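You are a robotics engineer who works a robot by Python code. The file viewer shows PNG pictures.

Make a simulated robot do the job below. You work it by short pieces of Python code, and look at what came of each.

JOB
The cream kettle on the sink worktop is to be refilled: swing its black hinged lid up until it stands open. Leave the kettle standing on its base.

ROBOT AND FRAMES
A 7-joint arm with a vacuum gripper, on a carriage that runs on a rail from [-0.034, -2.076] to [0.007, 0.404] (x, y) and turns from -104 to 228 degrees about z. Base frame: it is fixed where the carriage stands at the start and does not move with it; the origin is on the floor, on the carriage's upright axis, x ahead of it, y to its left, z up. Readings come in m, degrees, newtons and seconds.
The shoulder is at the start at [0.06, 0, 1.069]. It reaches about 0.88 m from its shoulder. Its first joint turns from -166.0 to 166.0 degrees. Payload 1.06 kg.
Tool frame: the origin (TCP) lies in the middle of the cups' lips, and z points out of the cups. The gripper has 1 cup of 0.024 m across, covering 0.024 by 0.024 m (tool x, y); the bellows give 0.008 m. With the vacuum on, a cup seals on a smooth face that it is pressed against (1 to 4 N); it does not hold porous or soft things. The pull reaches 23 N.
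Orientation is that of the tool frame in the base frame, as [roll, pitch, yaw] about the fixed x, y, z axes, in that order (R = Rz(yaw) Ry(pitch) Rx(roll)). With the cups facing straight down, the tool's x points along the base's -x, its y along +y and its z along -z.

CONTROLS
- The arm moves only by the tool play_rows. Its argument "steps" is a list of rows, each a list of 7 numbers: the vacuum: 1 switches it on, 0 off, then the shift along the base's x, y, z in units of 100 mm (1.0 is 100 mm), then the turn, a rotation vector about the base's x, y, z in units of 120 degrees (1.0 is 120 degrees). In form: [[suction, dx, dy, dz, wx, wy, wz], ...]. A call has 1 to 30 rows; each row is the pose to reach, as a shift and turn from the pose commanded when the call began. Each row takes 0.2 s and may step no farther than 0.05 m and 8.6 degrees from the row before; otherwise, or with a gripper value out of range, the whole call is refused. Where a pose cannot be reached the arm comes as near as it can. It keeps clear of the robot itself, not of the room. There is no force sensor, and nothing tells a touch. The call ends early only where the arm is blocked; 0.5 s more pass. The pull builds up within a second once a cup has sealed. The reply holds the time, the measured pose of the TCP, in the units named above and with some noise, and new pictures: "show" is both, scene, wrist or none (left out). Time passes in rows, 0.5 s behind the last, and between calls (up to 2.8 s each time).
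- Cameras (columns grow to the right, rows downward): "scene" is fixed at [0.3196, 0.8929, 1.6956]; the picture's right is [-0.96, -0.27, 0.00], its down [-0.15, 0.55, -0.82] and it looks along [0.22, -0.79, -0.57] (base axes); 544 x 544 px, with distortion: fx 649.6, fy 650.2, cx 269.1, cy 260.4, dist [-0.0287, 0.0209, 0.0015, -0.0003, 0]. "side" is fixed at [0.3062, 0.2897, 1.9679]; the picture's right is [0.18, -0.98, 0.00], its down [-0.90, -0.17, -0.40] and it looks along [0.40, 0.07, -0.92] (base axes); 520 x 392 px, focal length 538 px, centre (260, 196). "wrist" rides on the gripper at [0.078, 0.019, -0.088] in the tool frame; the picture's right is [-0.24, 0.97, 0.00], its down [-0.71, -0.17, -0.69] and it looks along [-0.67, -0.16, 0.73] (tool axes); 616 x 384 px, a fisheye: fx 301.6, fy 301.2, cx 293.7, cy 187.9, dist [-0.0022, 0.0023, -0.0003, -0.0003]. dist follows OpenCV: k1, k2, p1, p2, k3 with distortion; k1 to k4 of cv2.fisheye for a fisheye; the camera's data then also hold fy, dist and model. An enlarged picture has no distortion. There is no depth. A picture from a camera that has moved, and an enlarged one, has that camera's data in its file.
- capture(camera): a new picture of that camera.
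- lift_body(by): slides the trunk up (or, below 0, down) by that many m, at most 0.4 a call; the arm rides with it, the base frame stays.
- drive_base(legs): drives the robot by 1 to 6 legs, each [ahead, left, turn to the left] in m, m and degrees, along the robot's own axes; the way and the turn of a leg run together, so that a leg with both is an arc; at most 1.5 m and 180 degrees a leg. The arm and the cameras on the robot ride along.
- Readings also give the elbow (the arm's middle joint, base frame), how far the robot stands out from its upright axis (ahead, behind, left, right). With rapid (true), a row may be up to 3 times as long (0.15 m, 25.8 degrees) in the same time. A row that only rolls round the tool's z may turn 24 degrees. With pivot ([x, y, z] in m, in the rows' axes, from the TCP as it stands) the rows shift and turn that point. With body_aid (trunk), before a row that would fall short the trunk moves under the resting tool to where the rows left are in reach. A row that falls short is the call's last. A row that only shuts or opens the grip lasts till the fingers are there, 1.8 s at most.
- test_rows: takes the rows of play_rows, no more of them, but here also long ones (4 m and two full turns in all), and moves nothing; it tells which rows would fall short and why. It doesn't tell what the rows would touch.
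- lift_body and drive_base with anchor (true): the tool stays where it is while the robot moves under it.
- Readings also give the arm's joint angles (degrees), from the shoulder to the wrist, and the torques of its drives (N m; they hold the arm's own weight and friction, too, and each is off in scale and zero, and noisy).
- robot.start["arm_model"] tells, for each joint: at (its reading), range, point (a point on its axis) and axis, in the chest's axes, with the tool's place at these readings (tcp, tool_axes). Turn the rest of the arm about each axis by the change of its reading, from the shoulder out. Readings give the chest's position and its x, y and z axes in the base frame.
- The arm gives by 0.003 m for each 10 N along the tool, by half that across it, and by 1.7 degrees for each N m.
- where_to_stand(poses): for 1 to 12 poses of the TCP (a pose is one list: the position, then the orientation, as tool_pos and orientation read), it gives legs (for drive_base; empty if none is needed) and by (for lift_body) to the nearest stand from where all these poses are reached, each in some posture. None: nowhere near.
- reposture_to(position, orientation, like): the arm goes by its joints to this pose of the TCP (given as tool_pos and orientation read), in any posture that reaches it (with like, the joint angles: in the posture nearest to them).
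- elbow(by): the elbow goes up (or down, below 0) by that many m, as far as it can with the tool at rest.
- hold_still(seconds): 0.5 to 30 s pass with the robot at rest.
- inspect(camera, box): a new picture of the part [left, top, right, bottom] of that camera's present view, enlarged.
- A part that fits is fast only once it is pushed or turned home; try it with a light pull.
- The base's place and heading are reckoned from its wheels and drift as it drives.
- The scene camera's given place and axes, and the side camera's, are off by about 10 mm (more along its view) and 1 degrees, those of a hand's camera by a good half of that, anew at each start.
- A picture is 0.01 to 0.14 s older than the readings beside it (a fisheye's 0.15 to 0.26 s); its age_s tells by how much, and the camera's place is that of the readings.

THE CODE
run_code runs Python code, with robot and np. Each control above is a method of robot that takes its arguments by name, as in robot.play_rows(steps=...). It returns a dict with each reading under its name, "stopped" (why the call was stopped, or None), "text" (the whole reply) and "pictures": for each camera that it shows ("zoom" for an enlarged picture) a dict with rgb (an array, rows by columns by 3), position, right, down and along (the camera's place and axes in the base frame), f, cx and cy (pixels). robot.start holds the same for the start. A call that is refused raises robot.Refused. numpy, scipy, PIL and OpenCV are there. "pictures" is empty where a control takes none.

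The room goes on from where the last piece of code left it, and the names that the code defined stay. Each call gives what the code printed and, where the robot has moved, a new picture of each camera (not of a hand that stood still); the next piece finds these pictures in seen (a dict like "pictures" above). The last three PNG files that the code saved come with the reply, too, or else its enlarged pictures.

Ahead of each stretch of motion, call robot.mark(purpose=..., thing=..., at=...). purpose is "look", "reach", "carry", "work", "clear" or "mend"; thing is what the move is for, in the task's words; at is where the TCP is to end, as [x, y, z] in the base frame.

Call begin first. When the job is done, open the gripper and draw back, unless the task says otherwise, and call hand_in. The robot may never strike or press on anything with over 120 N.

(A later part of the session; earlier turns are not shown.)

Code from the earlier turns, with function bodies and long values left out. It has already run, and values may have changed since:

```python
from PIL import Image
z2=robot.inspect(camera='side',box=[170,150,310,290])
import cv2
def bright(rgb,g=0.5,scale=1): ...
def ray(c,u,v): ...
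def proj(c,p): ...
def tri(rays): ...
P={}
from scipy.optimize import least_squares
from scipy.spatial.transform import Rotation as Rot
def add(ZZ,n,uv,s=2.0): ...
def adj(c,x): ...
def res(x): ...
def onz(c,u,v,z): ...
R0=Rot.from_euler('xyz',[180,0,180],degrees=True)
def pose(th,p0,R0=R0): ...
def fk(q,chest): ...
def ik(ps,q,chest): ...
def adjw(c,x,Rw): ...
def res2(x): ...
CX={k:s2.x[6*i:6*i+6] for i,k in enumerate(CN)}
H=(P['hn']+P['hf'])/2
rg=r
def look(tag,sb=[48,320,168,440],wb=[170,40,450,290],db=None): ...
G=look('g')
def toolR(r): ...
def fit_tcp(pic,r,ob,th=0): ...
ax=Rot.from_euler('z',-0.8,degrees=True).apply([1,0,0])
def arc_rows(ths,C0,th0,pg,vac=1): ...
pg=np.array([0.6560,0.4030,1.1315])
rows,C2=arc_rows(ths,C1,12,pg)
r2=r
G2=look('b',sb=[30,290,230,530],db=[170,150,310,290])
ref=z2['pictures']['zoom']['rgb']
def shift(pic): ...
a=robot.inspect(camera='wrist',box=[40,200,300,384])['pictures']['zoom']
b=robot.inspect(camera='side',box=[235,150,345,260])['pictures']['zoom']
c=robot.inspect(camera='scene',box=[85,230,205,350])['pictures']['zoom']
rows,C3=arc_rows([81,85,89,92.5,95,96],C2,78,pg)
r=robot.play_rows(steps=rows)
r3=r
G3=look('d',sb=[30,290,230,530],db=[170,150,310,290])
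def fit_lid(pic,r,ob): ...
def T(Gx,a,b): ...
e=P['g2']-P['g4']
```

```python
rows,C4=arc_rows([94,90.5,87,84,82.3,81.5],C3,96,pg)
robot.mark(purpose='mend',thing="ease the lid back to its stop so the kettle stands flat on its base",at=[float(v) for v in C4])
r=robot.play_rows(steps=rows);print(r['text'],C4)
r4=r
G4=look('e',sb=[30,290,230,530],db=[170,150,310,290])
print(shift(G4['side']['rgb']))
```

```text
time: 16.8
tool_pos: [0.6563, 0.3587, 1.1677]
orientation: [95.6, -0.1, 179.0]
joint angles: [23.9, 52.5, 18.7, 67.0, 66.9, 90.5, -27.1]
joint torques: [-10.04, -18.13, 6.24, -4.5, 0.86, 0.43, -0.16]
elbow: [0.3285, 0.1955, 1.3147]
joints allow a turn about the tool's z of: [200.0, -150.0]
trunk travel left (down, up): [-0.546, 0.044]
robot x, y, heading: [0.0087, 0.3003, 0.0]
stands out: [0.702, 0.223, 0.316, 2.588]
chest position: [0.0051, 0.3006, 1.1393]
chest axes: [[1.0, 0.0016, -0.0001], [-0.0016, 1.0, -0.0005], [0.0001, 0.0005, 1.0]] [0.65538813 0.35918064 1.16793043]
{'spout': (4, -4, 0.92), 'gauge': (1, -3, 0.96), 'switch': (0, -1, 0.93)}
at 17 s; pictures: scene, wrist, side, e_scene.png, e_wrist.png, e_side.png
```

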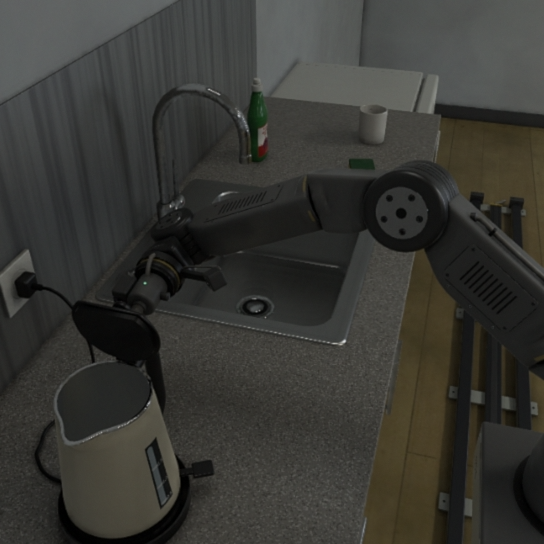

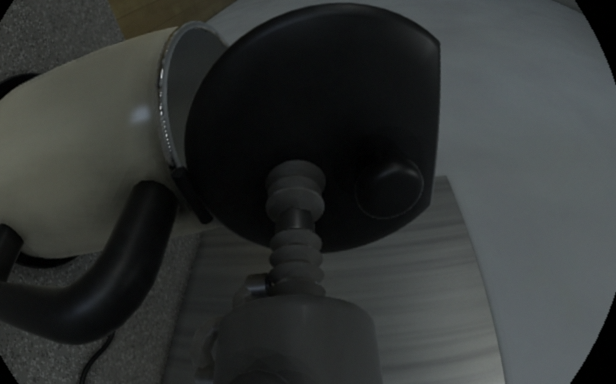

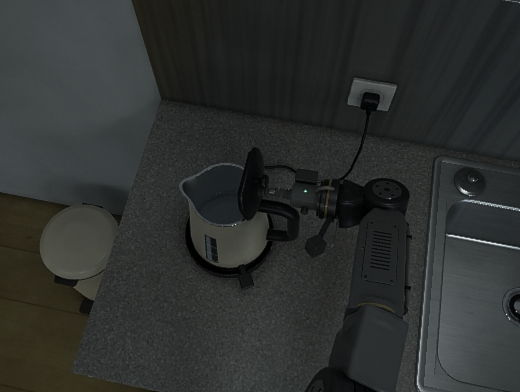

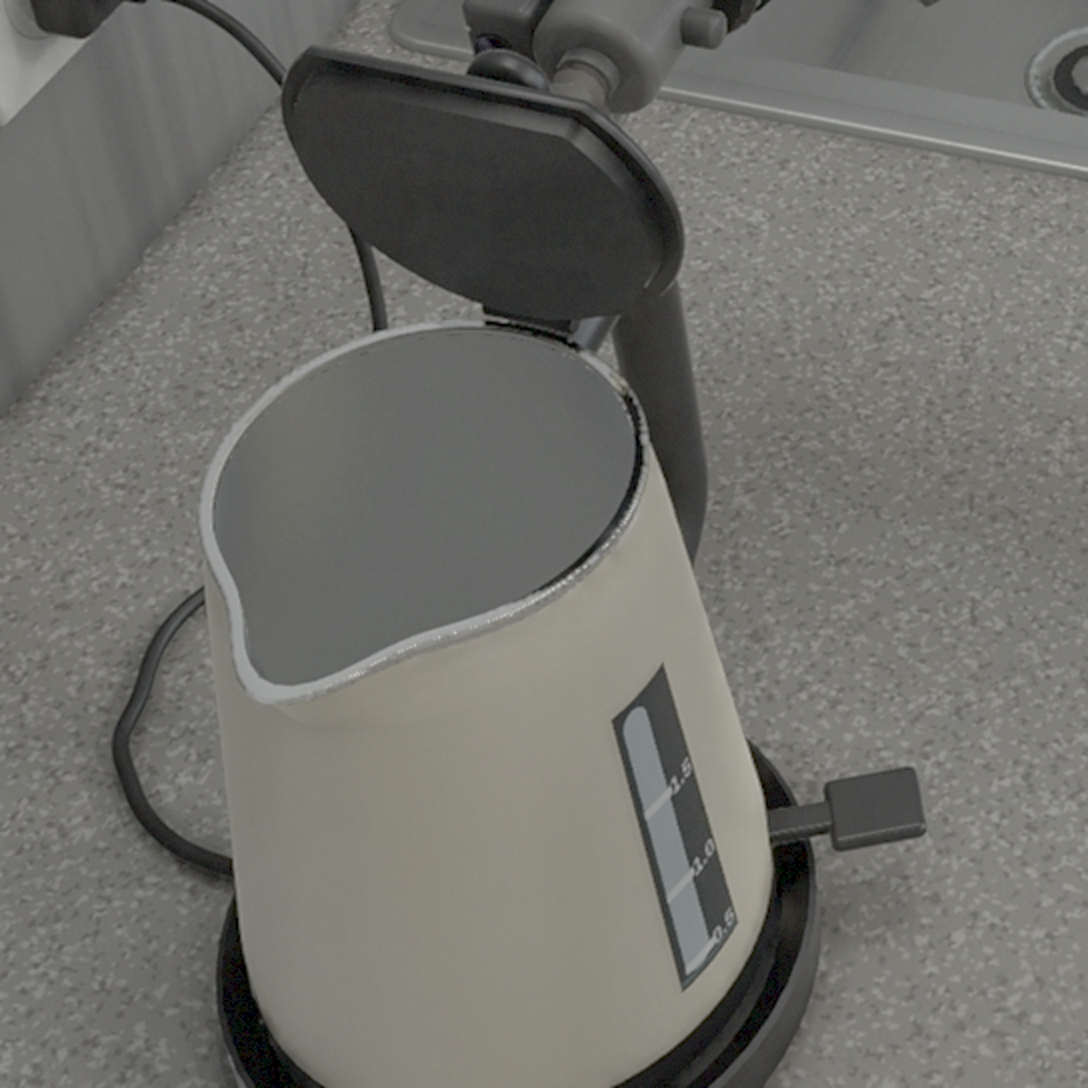

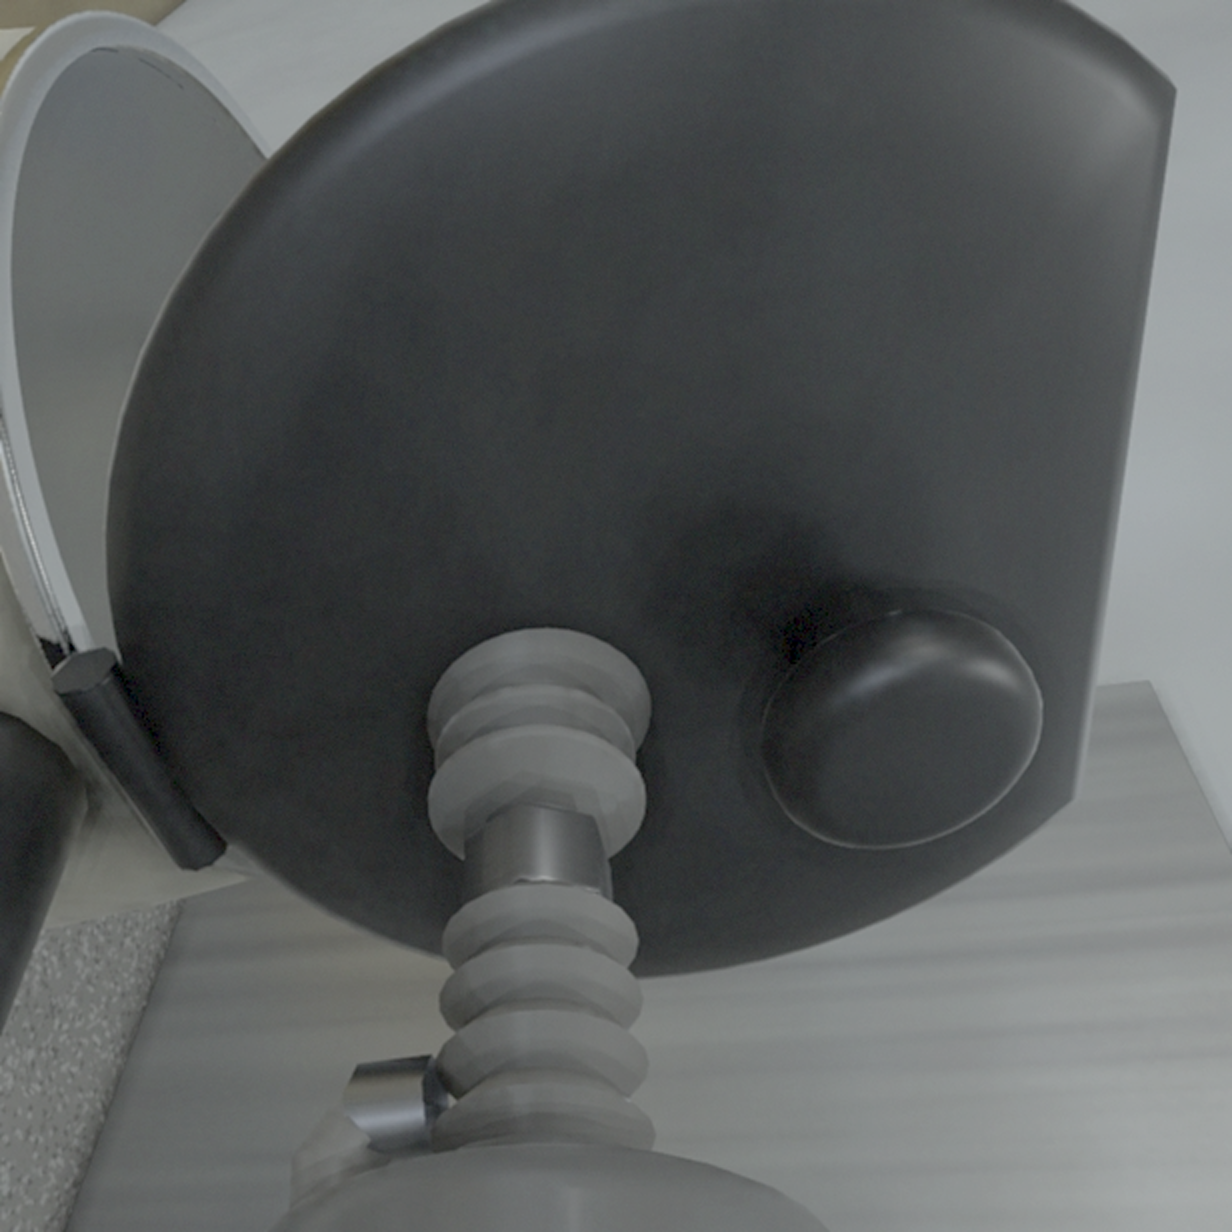

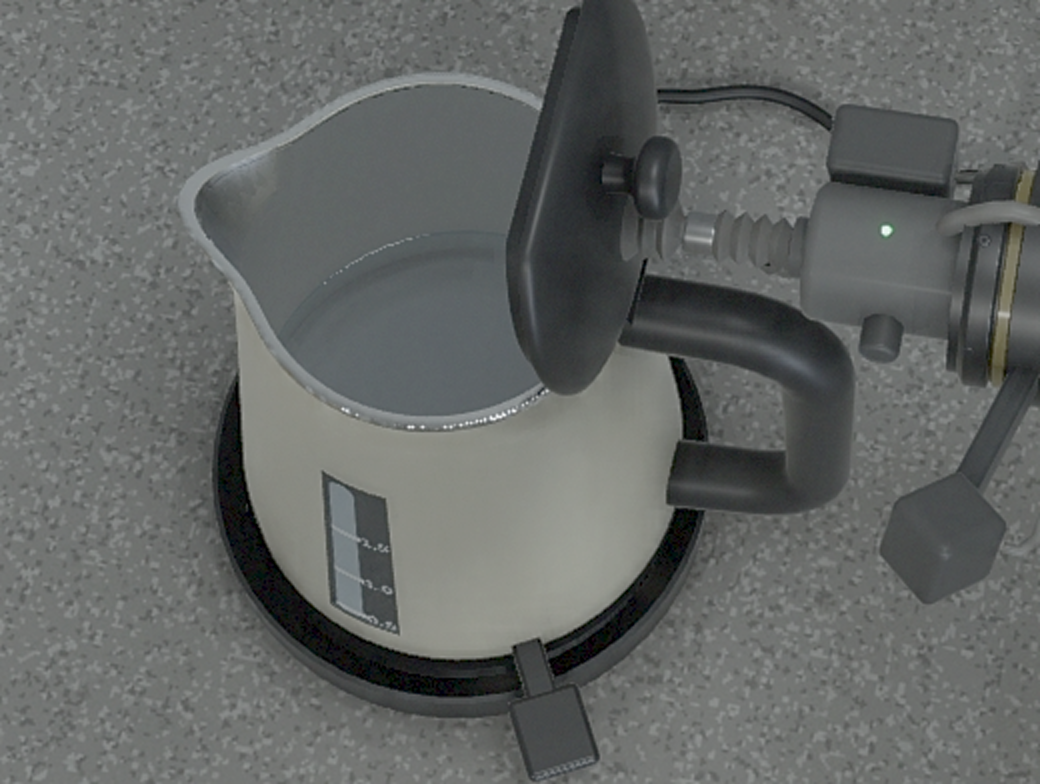

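```python
zt=toolR(r4).apply([0,0,1])
seq=[(0.0005,0,0),(0.001,0,0),(0.002,0,0),(0.004,0,0),(0.010,0,0),(0.022,0,0),(0.040,.002,.003),(0.060,.010,.012),(0.078,.022,.026),(0.091,.034,.040),(0.098,.042,.048),(0.10,.045,.05)]
rows=[[0]+[float(v) for v in (-zt*b+np.array([-x,0,u]))*10]+[0,0,0] for b,x,u in seq]
t=robot.test_rows(steps=rows);print(t['text'])
end=C4+np.array(rows[-1][1:4])/10
if 'every row is in reach' in t['text']:
    robot.mark(purpose='clear',thing="the kettle's black hinged lid",at=[float(v) for v in end])
    r=robot.play_rows(steps=rows);print(r['text'],end)
    r5=r
    G5=look('f',sb=[30,290,240,544],wb=[100,0,450,300],db=[170,150,310,290])
    print(shift(G5['side']['rgb']))
```

```text
every row is in reach
time: 20.0
tool_pos: [0.6107, 0.2596, 1.2279]
orientation: [96.0, 0.2, 178.9]
joint angles: [33.1, 45.1, 16.0, 68.6, 66.0, 102.2, -24.3]
joint torques: [0.1, -16.05, 1.35, -7.17, 0.67, 0.4, -0.04]
elbow: [0.287, 0.1671, 1.3447]
joints allow a turn about the tool's z of: [200.0, -150.0]
trunk travel left (down, up): [-0.546, 0.044]
robot x, y, heading: [0.0087, 0.3003, 0.0]
stands out: [0.654, 0.223, 0.316, 2.588]
chest position: [0.0044, 0.2997, 1.1384]
chest axes: [[1.0, 0.0016, 0.0], [-0.0016, 1.0, 0.0], [0.0, 0.0, 1.0]] [0.60866824 0.25967276 1.2276887 ]
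{'spout': (4, -4, 0.91), 'gauge': (1, -3, 0.97), 'switch': (0, -1, 0.92)}
at 20 s; pictures: scene, wrist, side, f_scene.png, f_wrist.png, f_side.png
```

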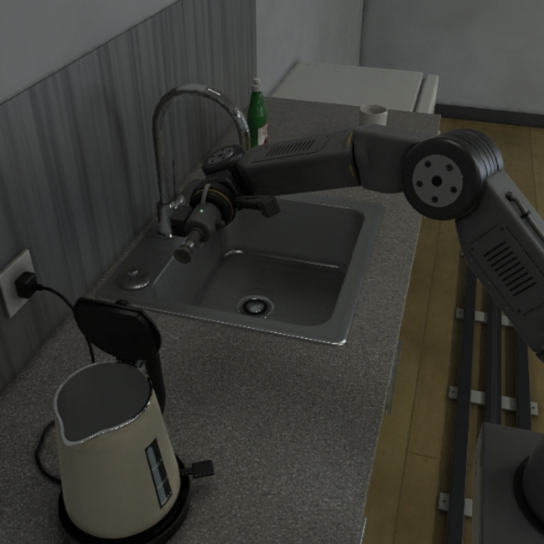

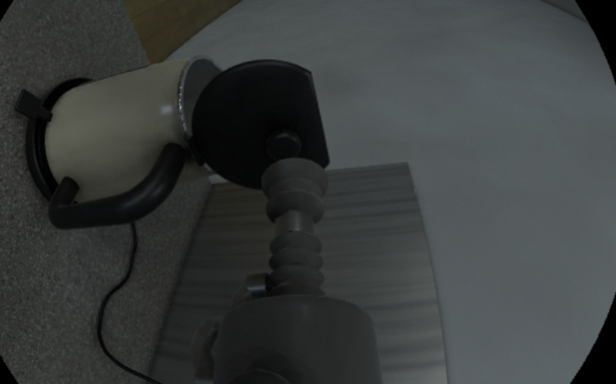

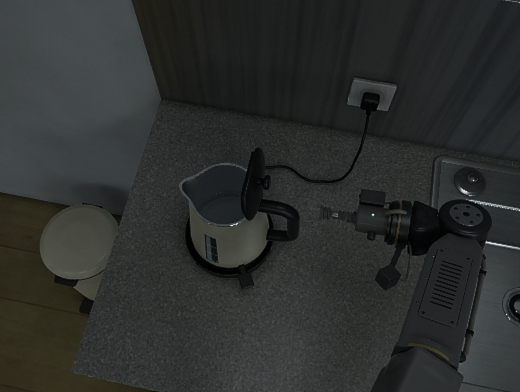

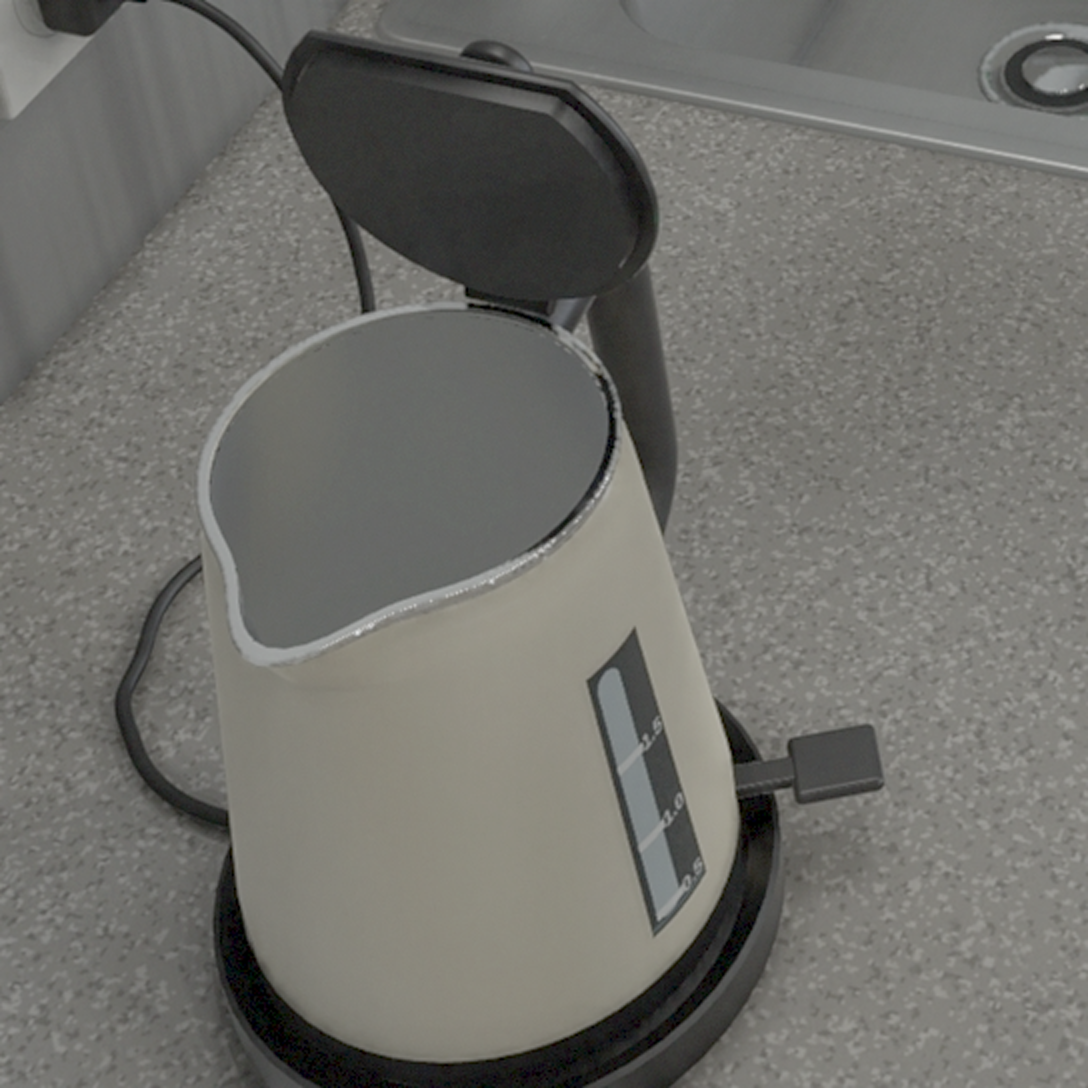

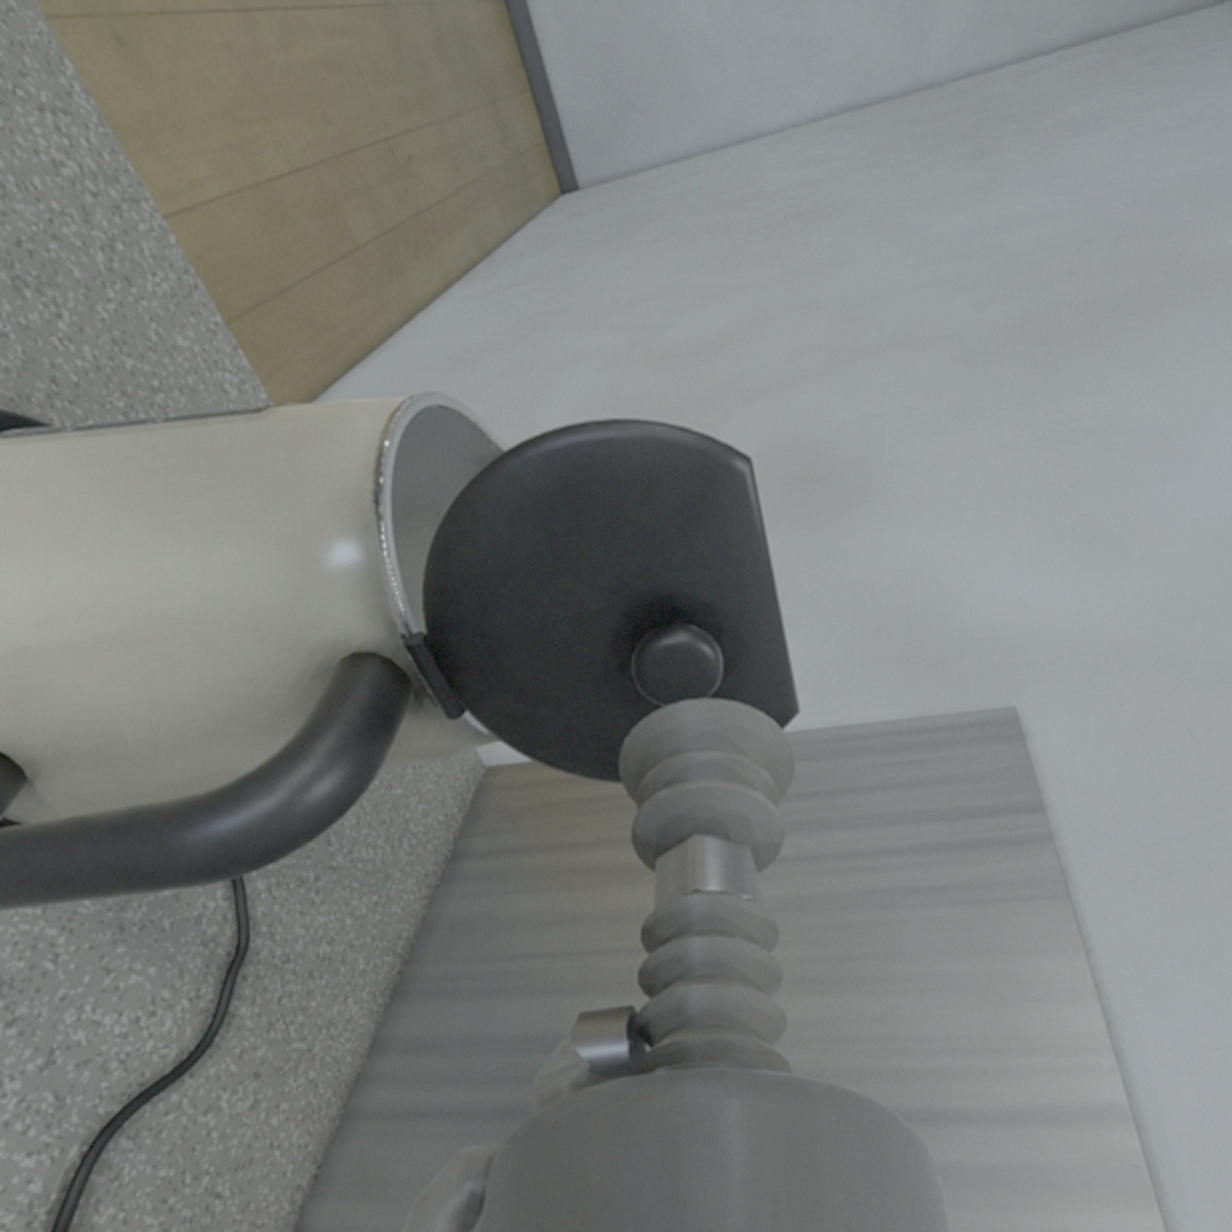

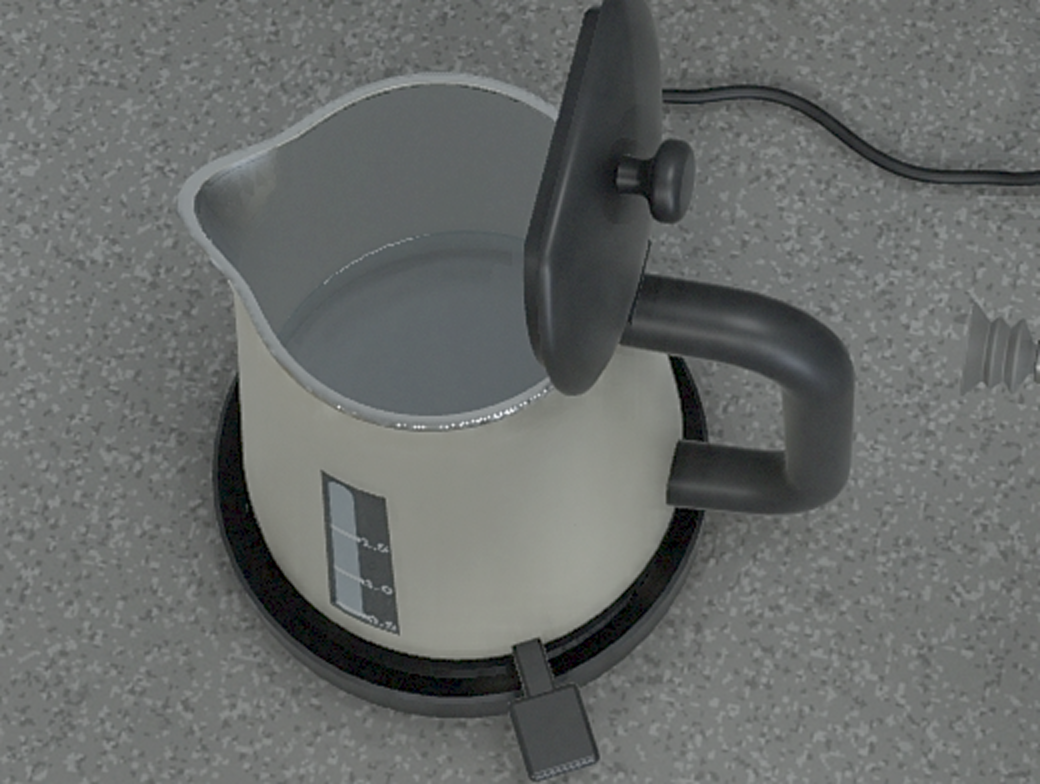

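```python
q={n:T(G5,*v) for n,v in dict(g1=((636,627),(384,498)),g2=((587,681),(321,471)),g4=((653,937),(329,604)),cn=((570,83),(544,249))).items()}
for n in ('g1','g2','g4'): print(n,((q[n]-P[n])*1000).round(1))
e=q['g2']-q['g4'];print('gauge slope now',np.degrees(np.arctan2(-e[1],e[2])),'at start 2.3')
v=q['cn']-H;v0=P['cn']-H;print('lid angle',np.degrees(np.arctan2(v[2],v[1])-np.arctan2(v0[2],v0[1])))
print(fit_lid(G5['wrist'],r5,[('hn',414,640),('hf',455,712),('knob',677,665),('cf',798,712),('cn',751,459)]))
```

```text
g1 [1.6 0.1 0.5]
g2 [ 2.  -0.4  0.2]
g4 [2.2 0.2 1.3]
gauge slope now 2.657369671249205 at start 2.3
lid angle 82.44453059662415
(array([-1.4, -2.4,  0.7]), np.float64(82.2), array([-1., -1.,  1., -0., -1.,  3.,  2., -4., -0.,  1.]))
at 20 s; pictures: none, as the robot has not moved
```

Request:
hand_in()

```text
Handed in.
```

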